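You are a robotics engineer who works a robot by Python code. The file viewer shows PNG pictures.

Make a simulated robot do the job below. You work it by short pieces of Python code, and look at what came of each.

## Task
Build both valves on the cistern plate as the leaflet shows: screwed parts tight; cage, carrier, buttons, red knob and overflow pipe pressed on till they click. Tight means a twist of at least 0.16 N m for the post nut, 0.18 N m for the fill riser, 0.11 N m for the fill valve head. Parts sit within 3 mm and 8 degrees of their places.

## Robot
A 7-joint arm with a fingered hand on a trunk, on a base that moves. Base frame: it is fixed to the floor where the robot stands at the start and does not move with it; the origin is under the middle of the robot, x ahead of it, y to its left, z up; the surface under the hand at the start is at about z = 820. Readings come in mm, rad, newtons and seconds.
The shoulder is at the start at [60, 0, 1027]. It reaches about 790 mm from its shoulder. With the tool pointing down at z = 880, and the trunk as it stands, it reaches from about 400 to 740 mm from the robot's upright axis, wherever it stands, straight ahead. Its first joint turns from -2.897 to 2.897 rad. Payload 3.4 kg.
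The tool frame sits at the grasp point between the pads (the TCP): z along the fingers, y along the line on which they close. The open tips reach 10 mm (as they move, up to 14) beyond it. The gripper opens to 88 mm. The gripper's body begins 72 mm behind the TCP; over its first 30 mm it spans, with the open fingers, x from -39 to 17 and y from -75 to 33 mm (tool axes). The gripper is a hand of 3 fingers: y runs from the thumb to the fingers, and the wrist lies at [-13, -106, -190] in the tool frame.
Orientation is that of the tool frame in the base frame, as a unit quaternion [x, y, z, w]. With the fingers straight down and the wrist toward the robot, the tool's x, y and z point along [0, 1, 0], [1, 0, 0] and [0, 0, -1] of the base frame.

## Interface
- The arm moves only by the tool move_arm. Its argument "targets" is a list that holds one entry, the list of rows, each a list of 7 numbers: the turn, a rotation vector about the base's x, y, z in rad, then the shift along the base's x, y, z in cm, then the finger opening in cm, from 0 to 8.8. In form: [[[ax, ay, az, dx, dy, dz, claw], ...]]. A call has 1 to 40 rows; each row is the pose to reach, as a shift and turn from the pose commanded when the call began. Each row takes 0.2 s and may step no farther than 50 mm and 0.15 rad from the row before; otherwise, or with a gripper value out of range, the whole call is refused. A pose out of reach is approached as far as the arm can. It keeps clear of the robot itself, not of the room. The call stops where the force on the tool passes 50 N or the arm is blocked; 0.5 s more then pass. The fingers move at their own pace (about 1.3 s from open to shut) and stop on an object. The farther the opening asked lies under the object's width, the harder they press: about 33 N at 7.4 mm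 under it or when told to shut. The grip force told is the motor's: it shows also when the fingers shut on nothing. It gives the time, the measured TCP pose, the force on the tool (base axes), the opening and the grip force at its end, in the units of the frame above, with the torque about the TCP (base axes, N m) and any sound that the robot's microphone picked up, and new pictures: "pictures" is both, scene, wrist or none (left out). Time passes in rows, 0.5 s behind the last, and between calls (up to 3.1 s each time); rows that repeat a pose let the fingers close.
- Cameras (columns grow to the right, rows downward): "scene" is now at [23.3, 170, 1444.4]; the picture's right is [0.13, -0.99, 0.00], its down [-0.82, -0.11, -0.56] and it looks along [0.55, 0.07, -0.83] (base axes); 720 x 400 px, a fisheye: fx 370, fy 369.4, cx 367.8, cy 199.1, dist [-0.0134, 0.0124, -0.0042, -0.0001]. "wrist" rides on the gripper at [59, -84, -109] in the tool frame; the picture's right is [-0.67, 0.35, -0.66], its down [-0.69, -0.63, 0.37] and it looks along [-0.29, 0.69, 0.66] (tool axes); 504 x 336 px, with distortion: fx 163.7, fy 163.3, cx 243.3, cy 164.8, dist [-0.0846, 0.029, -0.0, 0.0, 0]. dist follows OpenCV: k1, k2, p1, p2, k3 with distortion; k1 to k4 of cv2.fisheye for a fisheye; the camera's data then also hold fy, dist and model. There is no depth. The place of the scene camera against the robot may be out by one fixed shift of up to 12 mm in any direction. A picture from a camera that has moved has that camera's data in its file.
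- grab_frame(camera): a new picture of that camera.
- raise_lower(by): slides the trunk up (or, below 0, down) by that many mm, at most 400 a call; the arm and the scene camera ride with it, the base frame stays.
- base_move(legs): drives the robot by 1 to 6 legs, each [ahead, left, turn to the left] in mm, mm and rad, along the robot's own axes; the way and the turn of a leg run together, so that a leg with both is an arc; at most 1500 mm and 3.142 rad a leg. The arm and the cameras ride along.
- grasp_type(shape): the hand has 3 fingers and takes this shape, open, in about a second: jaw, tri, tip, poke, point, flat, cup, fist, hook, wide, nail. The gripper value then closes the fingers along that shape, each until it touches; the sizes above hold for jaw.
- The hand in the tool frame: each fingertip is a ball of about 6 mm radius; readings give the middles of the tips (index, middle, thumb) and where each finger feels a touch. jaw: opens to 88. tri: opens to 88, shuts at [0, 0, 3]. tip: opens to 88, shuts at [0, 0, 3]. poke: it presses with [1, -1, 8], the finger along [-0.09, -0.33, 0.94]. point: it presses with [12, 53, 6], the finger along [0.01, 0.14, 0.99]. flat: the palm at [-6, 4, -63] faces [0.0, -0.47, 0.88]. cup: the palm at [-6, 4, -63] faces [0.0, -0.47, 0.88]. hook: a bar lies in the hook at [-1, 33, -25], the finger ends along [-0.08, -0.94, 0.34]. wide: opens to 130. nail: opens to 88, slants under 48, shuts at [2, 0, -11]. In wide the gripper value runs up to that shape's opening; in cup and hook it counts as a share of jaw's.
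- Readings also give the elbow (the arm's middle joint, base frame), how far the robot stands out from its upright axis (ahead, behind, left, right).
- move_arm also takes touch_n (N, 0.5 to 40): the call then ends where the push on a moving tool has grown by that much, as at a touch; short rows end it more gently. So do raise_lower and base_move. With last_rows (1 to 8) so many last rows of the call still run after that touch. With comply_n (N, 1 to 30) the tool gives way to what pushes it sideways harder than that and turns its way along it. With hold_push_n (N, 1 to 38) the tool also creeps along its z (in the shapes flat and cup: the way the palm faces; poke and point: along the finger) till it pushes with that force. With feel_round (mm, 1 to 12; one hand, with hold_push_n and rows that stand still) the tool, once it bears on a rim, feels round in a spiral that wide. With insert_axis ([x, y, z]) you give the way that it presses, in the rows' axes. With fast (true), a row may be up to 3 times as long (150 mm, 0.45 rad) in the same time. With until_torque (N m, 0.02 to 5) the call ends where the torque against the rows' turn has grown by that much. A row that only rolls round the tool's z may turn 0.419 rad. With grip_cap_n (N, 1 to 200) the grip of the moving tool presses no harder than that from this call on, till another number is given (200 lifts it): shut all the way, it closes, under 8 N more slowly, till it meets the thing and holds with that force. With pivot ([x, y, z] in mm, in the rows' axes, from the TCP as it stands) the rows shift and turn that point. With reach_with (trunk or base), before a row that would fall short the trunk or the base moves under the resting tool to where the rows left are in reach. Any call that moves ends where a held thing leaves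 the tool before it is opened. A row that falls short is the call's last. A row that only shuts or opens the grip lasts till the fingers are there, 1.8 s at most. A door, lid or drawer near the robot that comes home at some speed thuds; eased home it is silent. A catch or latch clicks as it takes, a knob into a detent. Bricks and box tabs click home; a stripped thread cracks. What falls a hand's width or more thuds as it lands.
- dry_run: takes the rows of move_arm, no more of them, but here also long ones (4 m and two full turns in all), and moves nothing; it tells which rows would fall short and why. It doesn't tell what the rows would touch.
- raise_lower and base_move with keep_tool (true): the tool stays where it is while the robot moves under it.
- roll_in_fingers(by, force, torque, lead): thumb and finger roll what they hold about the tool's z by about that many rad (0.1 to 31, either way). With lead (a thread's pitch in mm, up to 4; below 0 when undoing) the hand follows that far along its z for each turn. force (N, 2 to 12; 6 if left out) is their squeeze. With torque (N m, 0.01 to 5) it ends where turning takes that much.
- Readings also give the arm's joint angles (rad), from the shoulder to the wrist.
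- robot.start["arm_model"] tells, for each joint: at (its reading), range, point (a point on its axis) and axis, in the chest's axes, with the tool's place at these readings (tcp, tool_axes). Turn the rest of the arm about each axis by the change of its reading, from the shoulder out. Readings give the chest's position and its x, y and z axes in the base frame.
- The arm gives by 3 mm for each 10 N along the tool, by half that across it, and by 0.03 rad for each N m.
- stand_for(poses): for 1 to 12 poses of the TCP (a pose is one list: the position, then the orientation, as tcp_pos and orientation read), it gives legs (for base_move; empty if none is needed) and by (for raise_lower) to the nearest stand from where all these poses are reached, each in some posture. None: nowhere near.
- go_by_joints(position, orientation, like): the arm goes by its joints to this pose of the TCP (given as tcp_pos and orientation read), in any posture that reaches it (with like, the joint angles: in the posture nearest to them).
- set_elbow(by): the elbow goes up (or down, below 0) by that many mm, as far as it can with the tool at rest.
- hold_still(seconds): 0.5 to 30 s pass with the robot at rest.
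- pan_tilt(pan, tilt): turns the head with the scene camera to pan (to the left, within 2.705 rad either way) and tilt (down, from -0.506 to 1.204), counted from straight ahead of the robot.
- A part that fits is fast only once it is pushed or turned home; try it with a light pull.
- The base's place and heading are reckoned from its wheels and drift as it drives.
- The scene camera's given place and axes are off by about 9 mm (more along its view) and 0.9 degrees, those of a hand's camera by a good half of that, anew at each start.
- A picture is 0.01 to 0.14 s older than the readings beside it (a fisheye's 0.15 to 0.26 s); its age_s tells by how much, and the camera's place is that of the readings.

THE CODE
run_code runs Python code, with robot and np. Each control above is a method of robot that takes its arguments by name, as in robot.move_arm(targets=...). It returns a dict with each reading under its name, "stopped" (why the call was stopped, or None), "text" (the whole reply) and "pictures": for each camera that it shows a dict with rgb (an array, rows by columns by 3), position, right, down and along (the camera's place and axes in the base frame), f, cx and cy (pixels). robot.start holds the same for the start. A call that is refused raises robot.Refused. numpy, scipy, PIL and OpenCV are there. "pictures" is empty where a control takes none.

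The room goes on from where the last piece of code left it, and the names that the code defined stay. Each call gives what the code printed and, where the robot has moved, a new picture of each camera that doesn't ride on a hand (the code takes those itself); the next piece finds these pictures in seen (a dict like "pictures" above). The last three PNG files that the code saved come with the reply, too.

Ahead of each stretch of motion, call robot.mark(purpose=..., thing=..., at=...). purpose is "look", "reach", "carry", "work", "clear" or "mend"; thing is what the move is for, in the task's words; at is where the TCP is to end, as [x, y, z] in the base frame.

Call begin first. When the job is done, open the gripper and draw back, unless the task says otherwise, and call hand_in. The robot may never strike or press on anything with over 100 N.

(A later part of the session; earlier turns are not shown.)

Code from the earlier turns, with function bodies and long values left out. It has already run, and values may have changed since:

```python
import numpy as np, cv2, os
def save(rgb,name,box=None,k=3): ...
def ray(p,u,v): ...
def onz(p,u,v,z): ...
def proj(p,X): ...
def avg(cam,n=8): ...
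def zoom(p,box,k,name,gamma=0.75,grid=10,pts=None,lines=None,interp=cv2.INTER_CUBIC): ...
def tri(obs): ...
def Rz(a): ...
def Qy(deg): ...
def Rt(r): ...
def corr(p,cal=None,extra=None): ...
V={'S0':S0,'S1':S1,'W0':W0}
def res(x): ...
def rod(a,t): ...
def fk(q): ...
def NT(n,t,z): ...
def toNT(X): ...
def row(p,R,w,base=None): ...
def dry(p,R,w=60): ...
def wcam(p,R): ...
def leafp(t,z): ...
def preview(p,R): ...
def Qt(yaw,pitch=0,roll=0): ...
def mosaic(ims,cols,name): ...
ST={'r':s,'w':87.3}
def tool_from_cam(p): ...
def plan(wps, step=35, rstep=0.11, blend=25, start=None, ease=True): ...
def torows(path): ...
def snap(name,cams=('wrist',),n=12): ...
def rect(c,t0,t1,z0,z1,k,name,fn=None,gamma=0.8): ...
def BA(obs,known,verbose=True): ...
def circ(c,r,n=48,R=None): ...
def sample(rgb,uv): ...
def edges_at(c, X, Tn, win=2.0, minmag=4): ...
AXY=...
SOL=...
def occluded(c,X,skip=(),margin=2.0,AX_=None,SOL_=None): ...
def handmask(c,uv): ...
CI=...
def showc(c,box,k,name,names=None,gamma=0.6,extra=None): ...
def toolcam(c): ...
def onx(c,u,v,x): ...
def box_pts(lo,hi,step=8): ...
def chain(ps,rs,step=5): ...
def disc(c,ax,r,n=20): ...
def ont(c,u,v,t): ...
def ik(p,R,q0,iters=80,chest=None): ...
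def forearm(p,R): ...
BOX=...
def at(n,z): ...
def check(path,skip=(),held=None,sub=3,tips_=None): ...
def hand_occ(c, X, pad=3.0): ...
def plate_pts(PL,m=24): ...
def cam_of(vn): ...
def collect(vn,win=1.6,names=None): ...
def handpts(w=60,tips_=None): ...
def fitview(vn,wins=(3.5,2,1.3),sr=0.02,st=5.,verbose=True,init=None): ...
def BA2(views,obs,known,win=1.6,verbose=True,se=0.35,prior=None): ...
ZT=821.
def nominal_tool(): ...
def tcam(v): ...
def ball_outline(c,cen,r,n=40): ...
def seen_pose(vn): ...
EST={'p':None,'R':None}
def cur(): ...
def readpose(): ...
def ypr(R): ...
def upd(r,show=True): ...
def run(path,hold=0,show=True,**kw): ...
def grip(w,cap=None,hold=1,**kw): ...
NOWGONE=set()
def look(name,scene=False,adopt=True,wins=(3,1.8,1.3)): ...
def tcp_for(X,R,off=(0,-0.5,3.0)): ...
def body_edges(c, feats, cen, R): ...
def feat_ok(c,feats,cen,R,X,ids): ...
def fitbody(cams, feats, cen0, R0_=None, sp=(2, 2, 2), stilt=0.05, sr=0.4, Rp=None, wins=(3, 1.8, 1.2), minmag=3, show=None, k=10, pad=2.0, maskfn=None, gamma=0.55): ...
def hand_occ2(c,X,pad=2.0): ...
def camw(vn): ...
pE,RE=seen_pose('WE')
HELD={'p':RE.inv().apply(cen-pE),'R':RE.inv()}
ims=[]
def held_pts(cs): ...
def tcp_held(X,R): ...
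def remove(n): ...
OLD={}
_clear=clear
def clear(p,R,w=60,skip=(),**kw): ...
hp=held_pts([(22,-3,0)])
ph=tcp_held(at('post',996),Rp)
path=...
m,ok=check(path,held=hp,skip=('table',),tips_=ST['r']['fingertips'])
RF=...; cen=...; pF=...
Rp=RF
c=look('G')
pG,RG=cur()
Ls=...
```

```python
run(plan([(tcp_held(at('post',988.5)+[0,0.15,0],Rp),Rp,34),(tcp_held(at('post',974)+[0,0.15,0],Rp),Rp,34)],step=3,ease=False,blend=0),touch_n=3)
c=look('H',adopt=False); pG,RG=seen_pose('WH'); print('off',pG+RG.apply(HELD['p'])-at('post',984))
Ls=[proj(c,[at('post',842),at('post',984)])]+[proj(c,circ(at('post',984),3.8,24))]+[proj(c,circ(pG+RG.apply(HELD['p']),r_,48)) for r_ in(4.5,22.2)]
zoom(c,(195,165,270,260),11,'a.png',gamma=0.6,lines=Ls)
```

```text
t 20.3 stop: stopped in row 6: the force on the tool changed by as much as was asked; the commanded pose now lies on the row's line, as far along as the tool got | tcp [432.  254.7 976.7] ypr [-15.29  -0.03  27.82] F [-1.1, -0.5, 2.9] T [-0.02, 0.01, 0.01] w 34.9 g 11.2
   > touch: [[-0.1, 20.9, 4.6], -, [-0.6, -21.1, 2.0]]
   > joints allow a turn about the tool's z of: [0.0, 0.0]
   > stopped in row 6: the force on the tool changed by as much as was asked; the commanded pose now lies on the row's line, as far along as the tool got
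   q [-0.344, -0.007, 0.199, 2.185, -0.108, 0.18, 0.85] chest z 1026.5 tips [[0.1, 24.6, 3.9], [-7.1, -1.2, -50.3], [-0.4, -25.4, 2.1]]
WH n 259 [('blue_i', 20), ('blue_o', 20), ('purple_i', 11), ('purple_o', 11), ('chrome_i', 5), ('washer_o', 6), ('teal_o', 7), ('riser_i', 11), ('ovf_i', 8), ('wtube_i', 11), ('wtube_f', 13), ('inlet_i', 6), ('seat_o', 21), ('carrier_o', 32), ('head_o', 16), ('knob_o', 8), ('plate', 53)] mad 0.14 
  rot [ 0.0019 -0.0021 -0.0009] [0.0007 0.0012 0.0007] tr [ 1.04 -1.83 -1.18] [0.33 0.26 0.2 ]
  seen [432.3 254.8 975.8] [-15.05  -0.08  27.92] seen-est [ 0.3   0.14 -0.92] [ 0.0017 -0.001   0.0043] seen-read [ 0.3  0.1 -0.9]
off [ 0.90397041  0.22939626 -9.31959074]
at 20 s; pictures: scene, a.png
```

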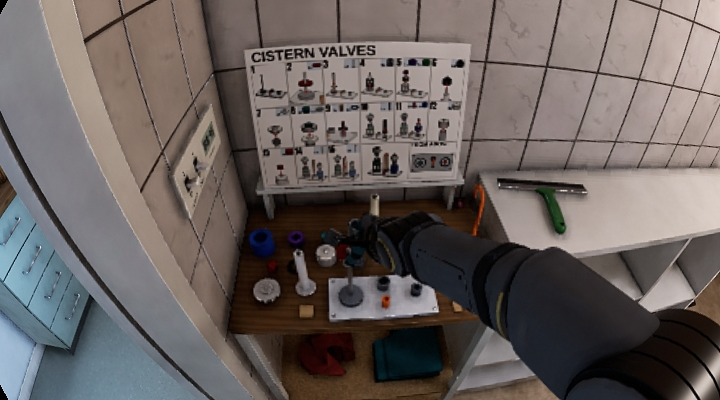

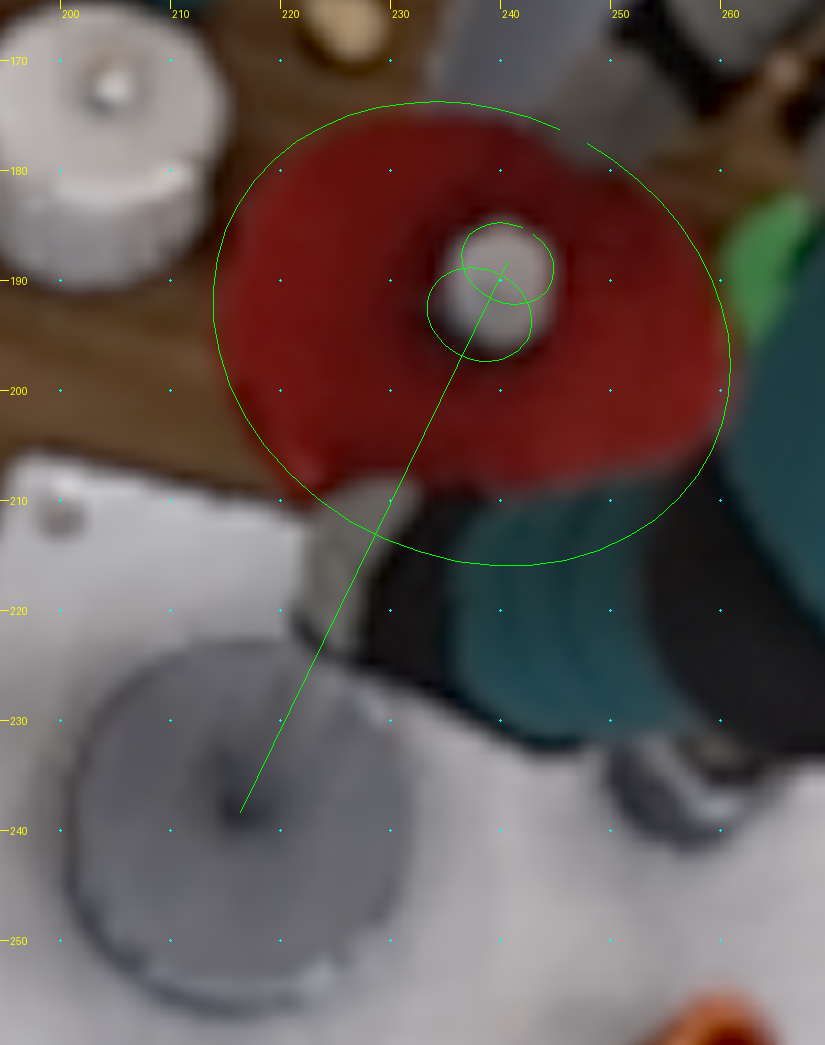

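```python
EST['p'],EST['R']=seen_pose('WH')
o=np.array([-0.4,0.1,0])
path=plan([(tcp_held(at('post',972)+o,Rp),Rp,34),(tcp_held(at('post',849.5)+o,Rp),Rp,34)],step=5,ease=False,blend=0)
print(len(path),robot.dry_run(targets=[torows(path)])['text'][:80])
run(path,touch_n=7)
c=look('I',adopt=False); pG,RG=seen_pose('WI'); print('off',pG+RG.apply(HELD['p'])-at('post',842.2))
Ls=[proj(c,[at('post',842),at('post',900)])]+[proj(c,circ(at('post',842.2),24.8,48))]+[proj(c,circ(pG+RG.apply(HELD['p']),r_,48)) for r_ in(4.5,22.2)]
zoom(c,(180,130,300,260),8,'a.png',gamma=0.6,lines=Ls)
```

```text
26 every row is in reach
fingertips at the last pose, as now bent (base frame): [[4
t 26.2 stop: None | tcp [429.9 255.1 852.1] ypr [-15.27   0.05  27.74] F [1.0, 0.0, -0.3] T [0.0, -0.03, -0.01] w 36.0 g 10.3
   > touch: [[-0.3, 22.1, 3.0], -, [0.1, -20.1, 2.4]]
   > joints allow a turn about the tool's z of: [3.142, -6.109]
   q [-1.145, 0.405, -0.63, 2.272, -0.49, -0.291, 1.391] chest z 1027.8 tips [[-0.6, 25.1, 3.1], [-7.1, -1.2, -50.3], [0.2, -23.8, 1.7]]
   read-est [-1.1  0.4  1.5] [ 0.0004  0.0007 -0.0026]
WI n 216 [('blue_i', 18), ('blue_o', 16), ('purple_i', 13), ('purple_o', 13), ('washer_o', 8), ('teal_o', 7), ('riser_i', 7), ('wtube_i', 10), ('wtube_f', 20), ('seat_o', 10), ('carrier_o', 34), ('head_o', 19), ('knob_o', 11), ('plate', 30)] mad 0.2 
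  rot [ 0.0007 -0.0007 -0.003 ] [0.0007 0.0009 0.0008] tr [ 1.42 -1.96 -0.75] [0.24 0.13 0.17]
  seen [431.2 254.5 850.9] [-15.11  -0.01  27.83] seen-est [ 0.21 -0.2   0.3 ] [ 0.002  -0.0005  0.0003] seen-read [ 1.3 -0.6 -1.2]
off [-0.18834837 -0.0964621   7.60519854]
at 26 s; pictures: scene, a.png
```

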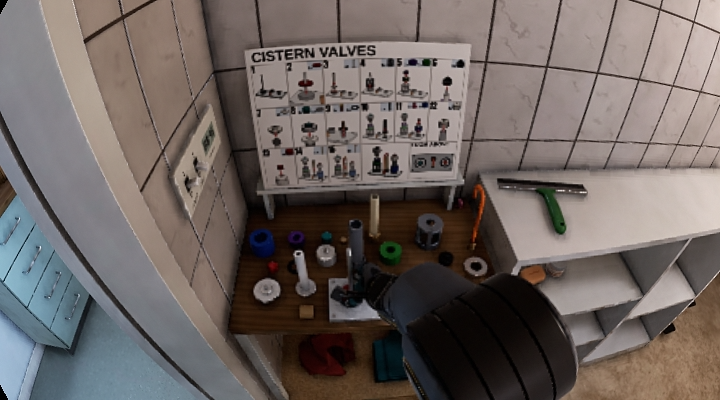

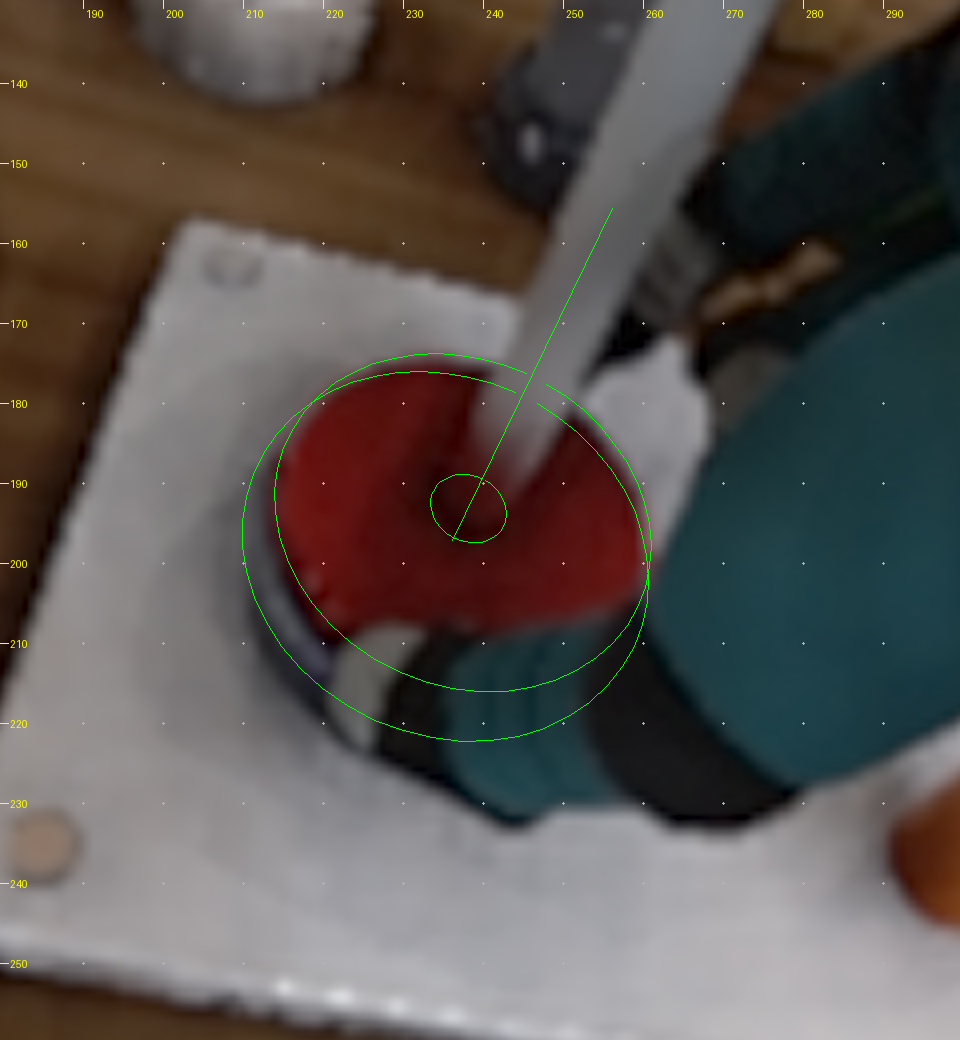

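```python
EST['p'],EST['R']=seen_pose('WI'); p,R=cur()
SOL['seat']=[(25,832,842.3),(22,842,845.3)]; NOWGONE.add('seat_o')
Rt_=Qt(-8,0,8); pg=tcp_for(at('wtube',925),Rt_)
side=R.apply([-1,0,0])*[1,1,0]; side/=np.linalg.norm(side)
path=[(p,R,52)]+plan([(p+[0,0,30]+side*4,R,52),(p+[0,0,140]+side*10,Qt(-13,0,24),46),(at('post',1015)+NT(5,30,0),Qt(-10,0,14),42),(pg+[0,0,65],Rt_,38),(pg+[0,0,32],Rt_,36)],blend=22,start=(p,R))
ST['w']=52
m,ok=check(path[1:])
if m>4 and ok:
    robot.mark(purpose='clear',thing='red seal',at=list(p+[0,0,140]))
    run([(p,R,52)],hold=0)
    robot.mark(purpose='reach',thing='white tube',at=list(pg))
    run(path[1:]); c=look('J',scene=True)
    cen,Rb=fitbody([camw('WJ')],[('rim',0,4.8,'all'),('rim',0,8.5,'far'),('side',-100,-4,8.5),('rim',-110,21,'far')],at('wtube',935),sp=(2,2,0.5),stilt=0.002,show='a.png')
    zoom(c,(120,110,400,336),5,'b.png',gamma=0.6,grid=20)
```

```text
rows 10 D 304 438 [('seat', (6.7, 0)), ('post', (14.4, 0)), ('plate', (16.7, 0)), ('wtube', (20.1, 9)), ('osock', (26.3, 0))] | every row is in reach
t 27.6 stop: None | tcp [430. 255. 852.] ypr [-14.92   0.13  27.74] F [-0.2, -0.1, 0.1] T [0.01, 0.0, -0.01] w 53.2 g 0.1
   > mean force: [0.13, 0.07, -0.05]
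   > joints allow a turn about the tool's z of: [3.142, -6.109]
   q [-1.145, 0.405, -0.63, 2.272, -0.49, -0.291, 1.391] chest z 1027.8 tips [[-0.4, 32.2, 4.3], [-7.5, -2.8, -41.9], [0.2, -32.7, 3.0]]
   read-est [-1.2  0.5  1.1] [-0.0015  0.0026  0.0033]
t 30.7 stop: None | tcp [446.3 354.2 960.2] ypr [-8.29  0.36  7.64] F [-0.3, -0.4, 0.0] T [0.0, -0.02, 0.0] w 37.7 g 0.0
   > joints allow a turn about the tool's z of: [1.396, -2.443]
   q [-0.339, 0.428, 0.597, 1.672, -0.93, 0.731, 1.398] chest z 1027.6 tips [[0.7, 24.1, 2.9], [-7.7, -3.8, -40.0], [0.1, -25.3, 1.8]]
   read-est [-0.9  0.9  0.2] [-0.0067  0.0057 -0.005 ]
WJ n 302 [('blue_i', 24), ('blue_o', 25), ('purple_i', 12), ('purple_o', 14), ('green_o', 7), ('cage_i', 10), ('cage_o', 9), ('chrome_i', 12), ('chrome_o', 16), ('washer_i', 11), ('washer_o', 18), ('wtube_i', 9), ('wtube_f', 16), ('carrier_o', 40), ('head_o', 13), ('knob_o', 9), ('plate', 57)] mad 0.18 
  rot [ 0.0008 -0.0008 -0.0025] [0.0006 0.0013 0.0005] tr [ 1.13 -1.55 -0.46] [0.3  0.24 0.26]
  seen [446.1 353.9 958.9] [-8.36  0.33  7.68] seen-est [-1.15  0.54 -1.05] [-0.006   0.0053 -0.0062] seen-read [-0.2 -0.3 -1.3]
  fit n [127] mad 0.18 cen [446.3  354.31 934.89] [0.32 0.16 0.49] tilt deg(x,y) [-0.   0.2] [0.1 0.1] dr [-0.5   0.36  0.74  0.25]
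at 31 s; pictures: scene, a.png, b.png
```

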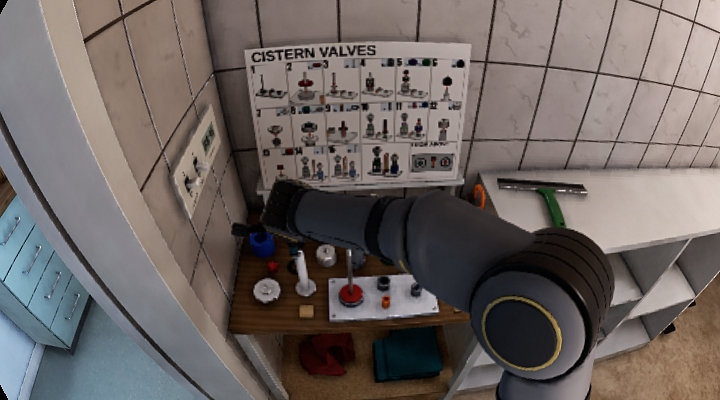

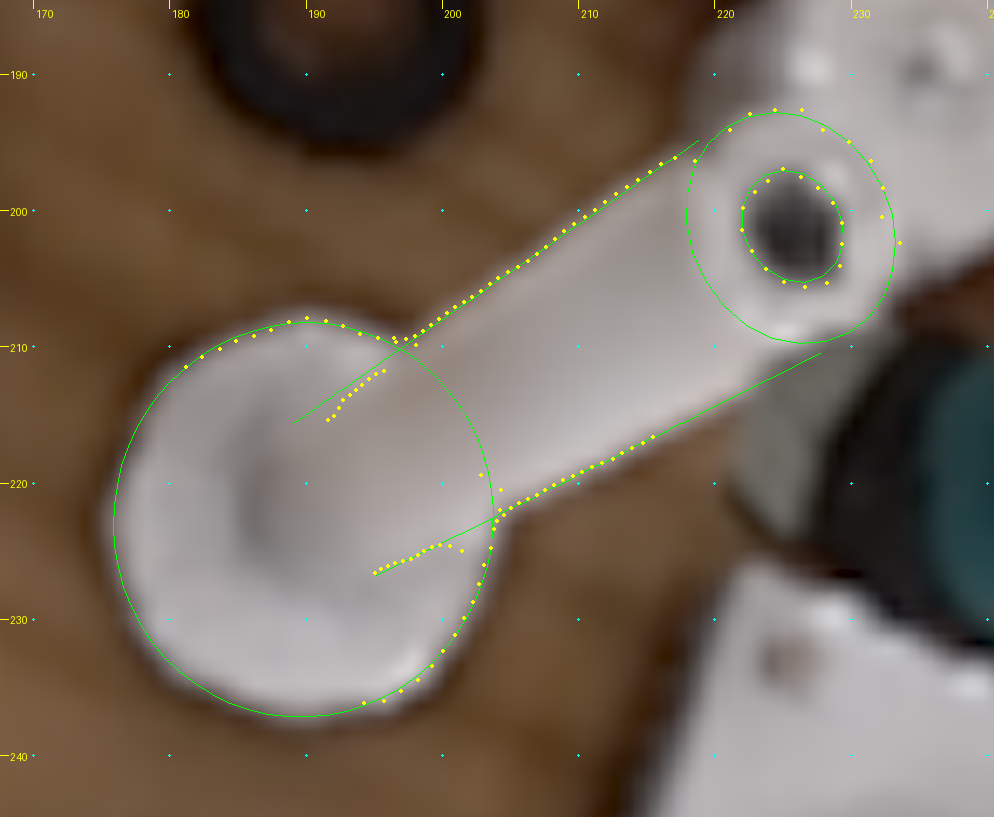

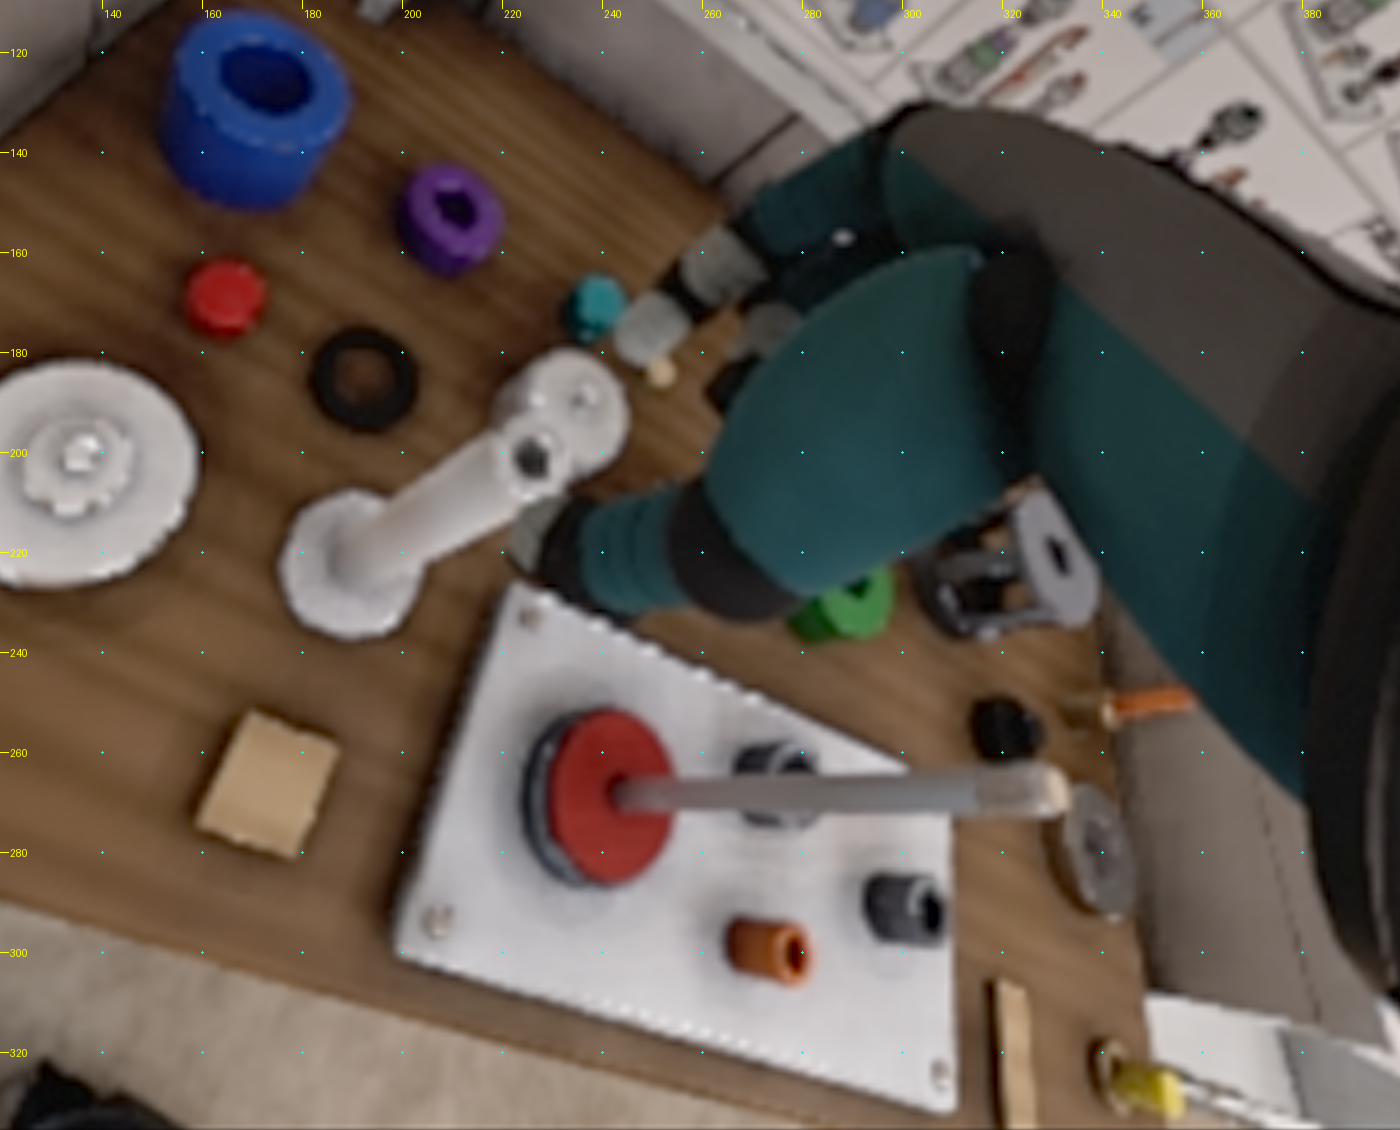

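```python
AXY['wtube']=cen[:2].copy(); SOL['wtube']=[(9,821,935),(21,821,825)]
pg=tcp_for(at('wtube',925),Rt_,(0.3,0.3,2.8))
run(plan([(pg+[0,0,16],Rt_,32),(pg,Rt_,28)],step=16,blend=0)); r=grip(8,cap=14)
remove('wtube')
if r['grasp_force']>6 and r['width']>8:
    p,R=cur(); HELD={'p':R.inv().apply(at('wtube',935)-p),'R':R.inv()}
    hp=held_pts([(9,-110,0),(21,-114,-110)])
    Rp=Qt(-3,0,8); ph=tcp_held(at('post',984+114+9),Rp)
    path=plan([(p+[0,0,40],R,8),(p+[0,-5,165],R,8),(ph+[4,30,10],Rp,8),(ph,Rp,8)],blend=20,step=32)
    m,ok=check(path,held=hp,skip=('table',),tips_=r['fingertips'])
    if m>4 and ok:
        robot.mark(purpose='carry',thing='white tube',at=list(tcp_held(at('post',959.3),Rp)))
        run(path); c=look('K',scene=True); p,R=cur()
        F_tube=[('rim',0,4.4,'all'),('rim',0,9,'far'),('side',-80,-4,9.2),('rim',-110,21.2,'all')]
        cen,Rb=fitbody([camw('WK')],F_tube,p+R.apply(HELD['p']),R*HELD['R'],sp=(1,1,0.5),stilt=0.03,sr=0.2,show='a.png')
        print('in tool',R.inv().apply(cen-p),HELD['p'],'bottom off',cen+Rb.apply([0,0,-114])-at('post',984))
        zoom(c,(120,110,400,336),5,'b.png',gamma=0.6,grid=20,lines=[proj(c,[at('post',845),at('post',984)])])
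```

```text
t 32.1 stop: None | tcp [447.  353.2 930.1] ypr [-7.84 -0.18  8.11] F [0.8, 0.3, -0.5] T [-0.01, -0.01, 0.0] w 27.0 g 0.0
   > joints allow a turn about the tool's z of: [1.571, -2.443]
   q [-0.375, 0.464, 0.543, 1.721, -1.023, 0.654, 1.497] chest z 1027.6 tips [[0.1, 18.9, 2.9], [-7.7, -3.8, -40.0], [-0.4, -21.4, 2.9]]
   read-est [ 0.9 -0.4  2.4] [ 0.0021 -0.003   0.0028]
t 33.6 stop: None | tcp [446.9 353.2 929.8] ypr [-7.84 -0.18  8.11] F [1.4, -0.4, 0.2] T [0.0, -0.03, -0.01] w 11.9 g 13.5
   > mean force: [-0.03, 0.07, 0.03]
   > touch: [[-0.1, 8.3, 2.6], -, [0.1, -8.3, 1.3]]
   > joints allow a turn about the tool's z of: [1.571, -2.443]
   q [-0.375, 0.464, 0.541, 1.723, -1.025, 0.654, 1.497] chest z 1027.6 tips [[0.3, 10.8, 3.7], [-7.9, -2.8, -45.0], [0.2, -11.3, 2.2]]
   read-est [ 0.8 -0.4  2.1] [ 0.0021 -0.003   0.0028]
rows 10 D 426 477 [('post', (13.0, 8)), ('washer', (21.0, 0)), ('plate', (28.3, 0)), ('carrier', (30.5, 0)), ('head', (45.1, 1))] | every row is in reach
t 35.6 stop: stopped in row 8: the held thing left the tool; the commanded pose is now the measured one | tcp [ 444.7  341.2 1086.8] ypr [-6.93  0.    8.04] F [0.0, 0.2, -0.2] T [-0.01, 0.05, -0.04] w 7.4 g 11.9
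   > joints allow a turn about the tool's z of: [1.047, -2.094]
   > heard: thud
   > stopped in row 8: the held thing left the tool; the commanded pose is now the measured one
   q [-0.234, 0.283, 0.689, 1.452, -0.641, 0.965, 1.038] chest z 1027.6 tips [[2.5, 4.4, 0.8], [-6.7, -3.7, -42.0], [1.0, -4.2, 0.9]]
WK n 274 [('blue_i', 19), ('blue_o', 19), ('purple_i', 10), ('purple_o', 12), ('green_i', 10), ('green_o', 12), ('cage_i', 10), ('cage_o', 9), ('chrome_i', 12), ('chrome_o', 14), ('washer_i', 13), ('washer_o', 14), ('teal_o', 6), ('riser_i', 5), ('inlet_i', 8), ('carrier_o', 32), ('head_o', 14), ('knob_o', 7), ('plate', 48)] mad 0.12 
  rot [-0.0002 -0.0031  0.0003] [0.0012 0.0021 0.0007] tr [-1.97 -0.7  -1.17] [0.75 0.55 0.45]
  seen [ 444.9  340.9 1084.6] [-7.04 -0.36  8.08] seen-est [ 0.16 -0.29 -2.16] [ 0.0014 -0.0063 -0.0018] seen-read [ 0.2 -0.3 -2.2]
  fit n [63] mad 0.32 cen [ 445.4   338.96 1092.19] [0.99 0.42 0.6 ] tilt deg(x,y) [ 0.5 -0.1] [0.3 0.5] dr [ 0.    1.14  0.44 -0.19]
in tool [-0.90526189  0.40142631 -7.74786328] [ 1.69173101  0.3        -7.10268069] bottom off [11.81100626 83.57633013 -5.80915199]
at 36 s; pictures: scene, a.png, b.png
```

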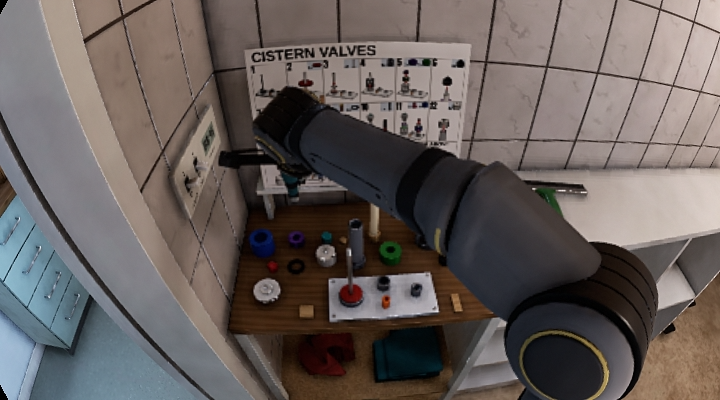

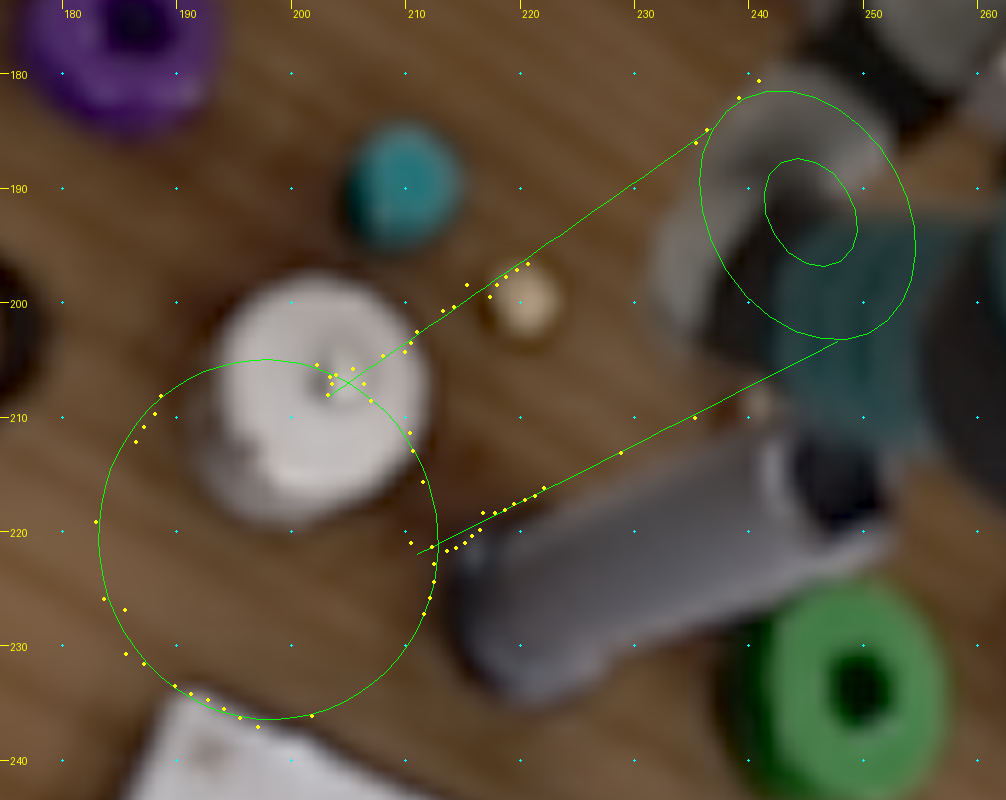

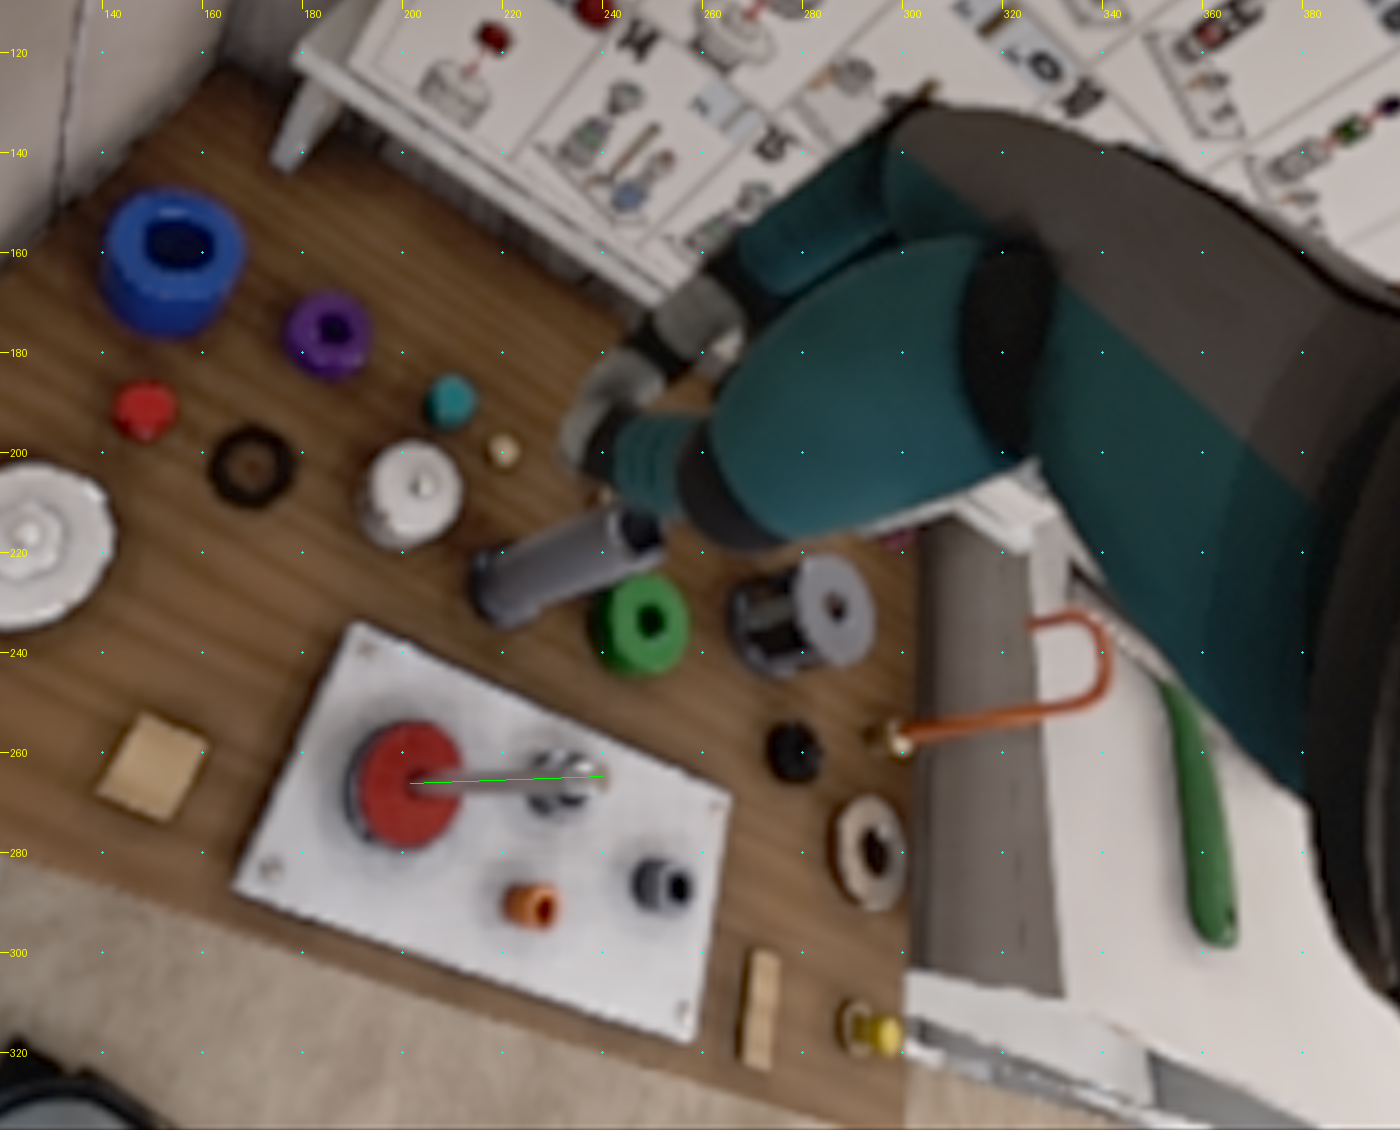

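```python
zoom(V['WK'],(0,0,504,336),3,'a.png',gamma=0.6,grid=50)
zoom(V['SK'],(180,170,560,400),4,'b.png',gamma=0.6,grid=20)
print(ST['r']['text'])
```

```text
clock: 35.6
tcp_pos: [444.7, 341.2, 1086.8]
orientation: [0.669, 0.74, 0.047, -0.052]
ft_force: [0.0, 0.2, -0.2]
wrist_torque: [-0.01, 0.05, -0.04]
width: 7.4
grasp_force: 11.9
shape: tip
fingertips: [[2.5, 4.4, 0.8], [-6.7, -3.7, -42.0], [1.0, -4.2, 0.9]]
joint angles: [-0.234, 0.283, 0.689, 1.452, -0.641, 0.965, 1.038]
elbow: [151.2, 43.9, 1271.2]
joints allow a turn about the tool's z of: [1.047, -2.094]
trunk travel left (down, up): [-501.0, 89.0]
robot x, y, heading: [0.2, -0.1, 0.003]
stands out: [483.0, 245.0, 388.0, 237.0]
chest position: [0.1, 1.0, 1027.6]
chest axes: [[1.0, -0.0001, 0.0], [0.0001, 1.0, -0.0014], [0.0, 0.0014, 1.0]]
head pan, tilt: [0.129, 0.721]
heard: thud
stopped in row 8: the held thing left the tool; the commanded pose is now the measured one
at 36 s; pictures: a.png, b.png
```

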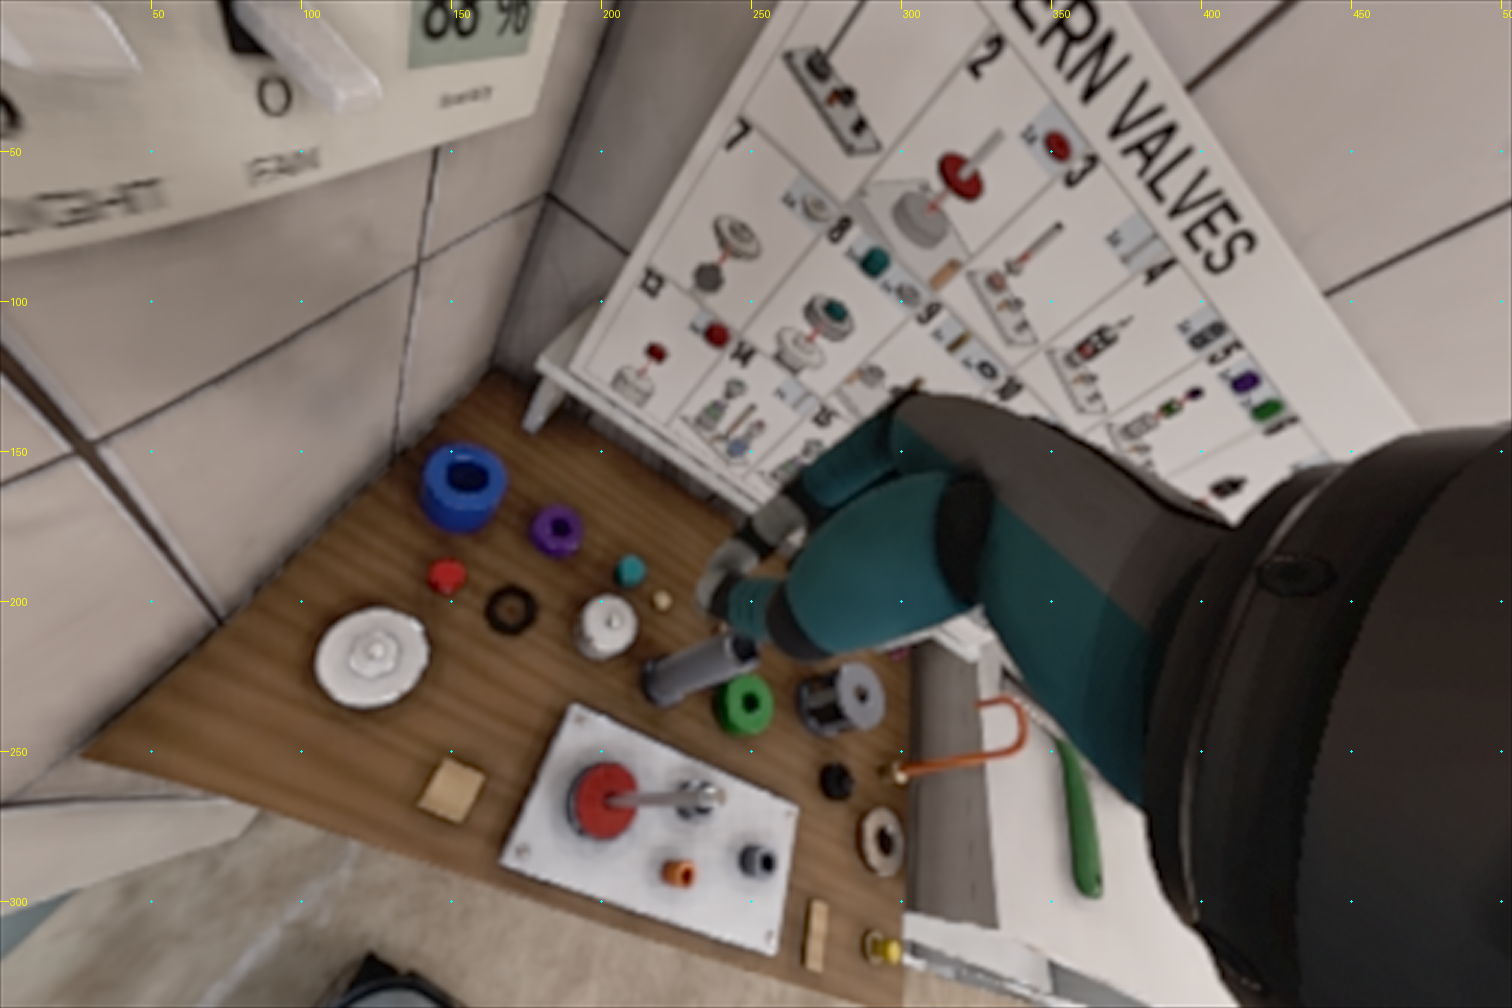

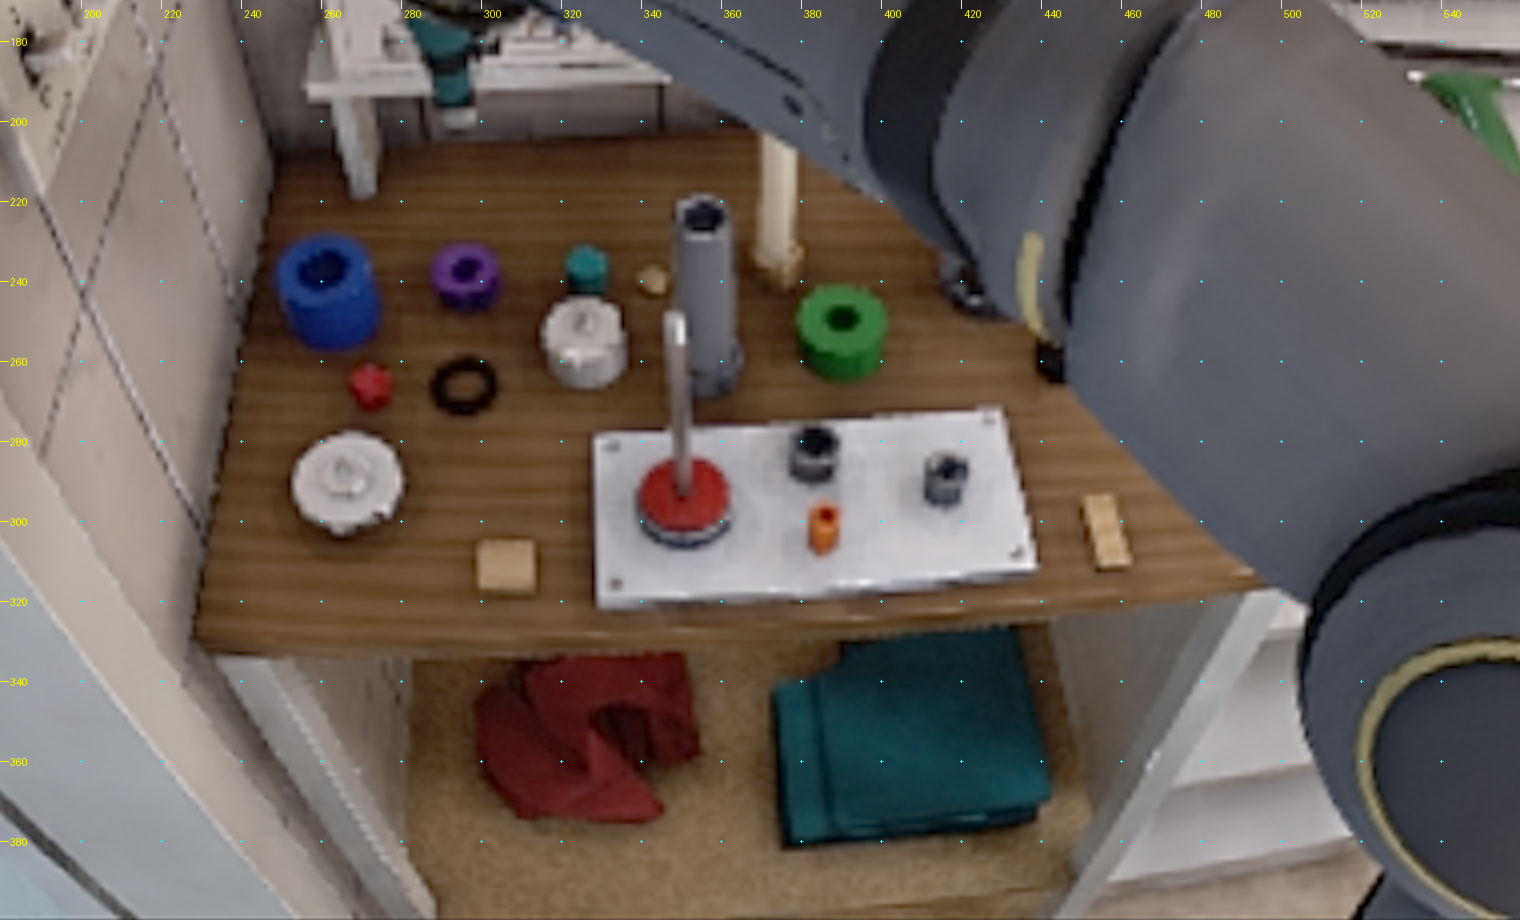

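```python
robot.mark(purpose='mend',thing='white tube',at=list(cur()[0]))
upd(robot.pan_tilt(pan=0.35,tilt=1.2))
WL,SL=snap('L',('wrist','scene'))
zoom(WL,(0,200,250,336),6,'a.png',gamma=0.6,grid=20)
zoom(SL,(0,0,720,400),2.2,'b.png',gamma=0.7,grid=50)
```

```text
t 37.8 stop: None | tcp [ 444.6  341.1 1086.5] ypr [-7.1  -0.16  8.19] F [0.1, 0.6, 0.3] T [-0.02, 0.0, 0.02] w 7.3 g 0.1
   q [-0.236, 0.284, 0.689, 1.452, -0.646, 0.963, 1.044] chest z 1027.6 tips [[0.9, 10.0, 2.3], [-7.0, -3.0, -38.6], [-0.1, -9.9, 3.6]]
at 38 s; pictures: scene, a.png, b.png
```

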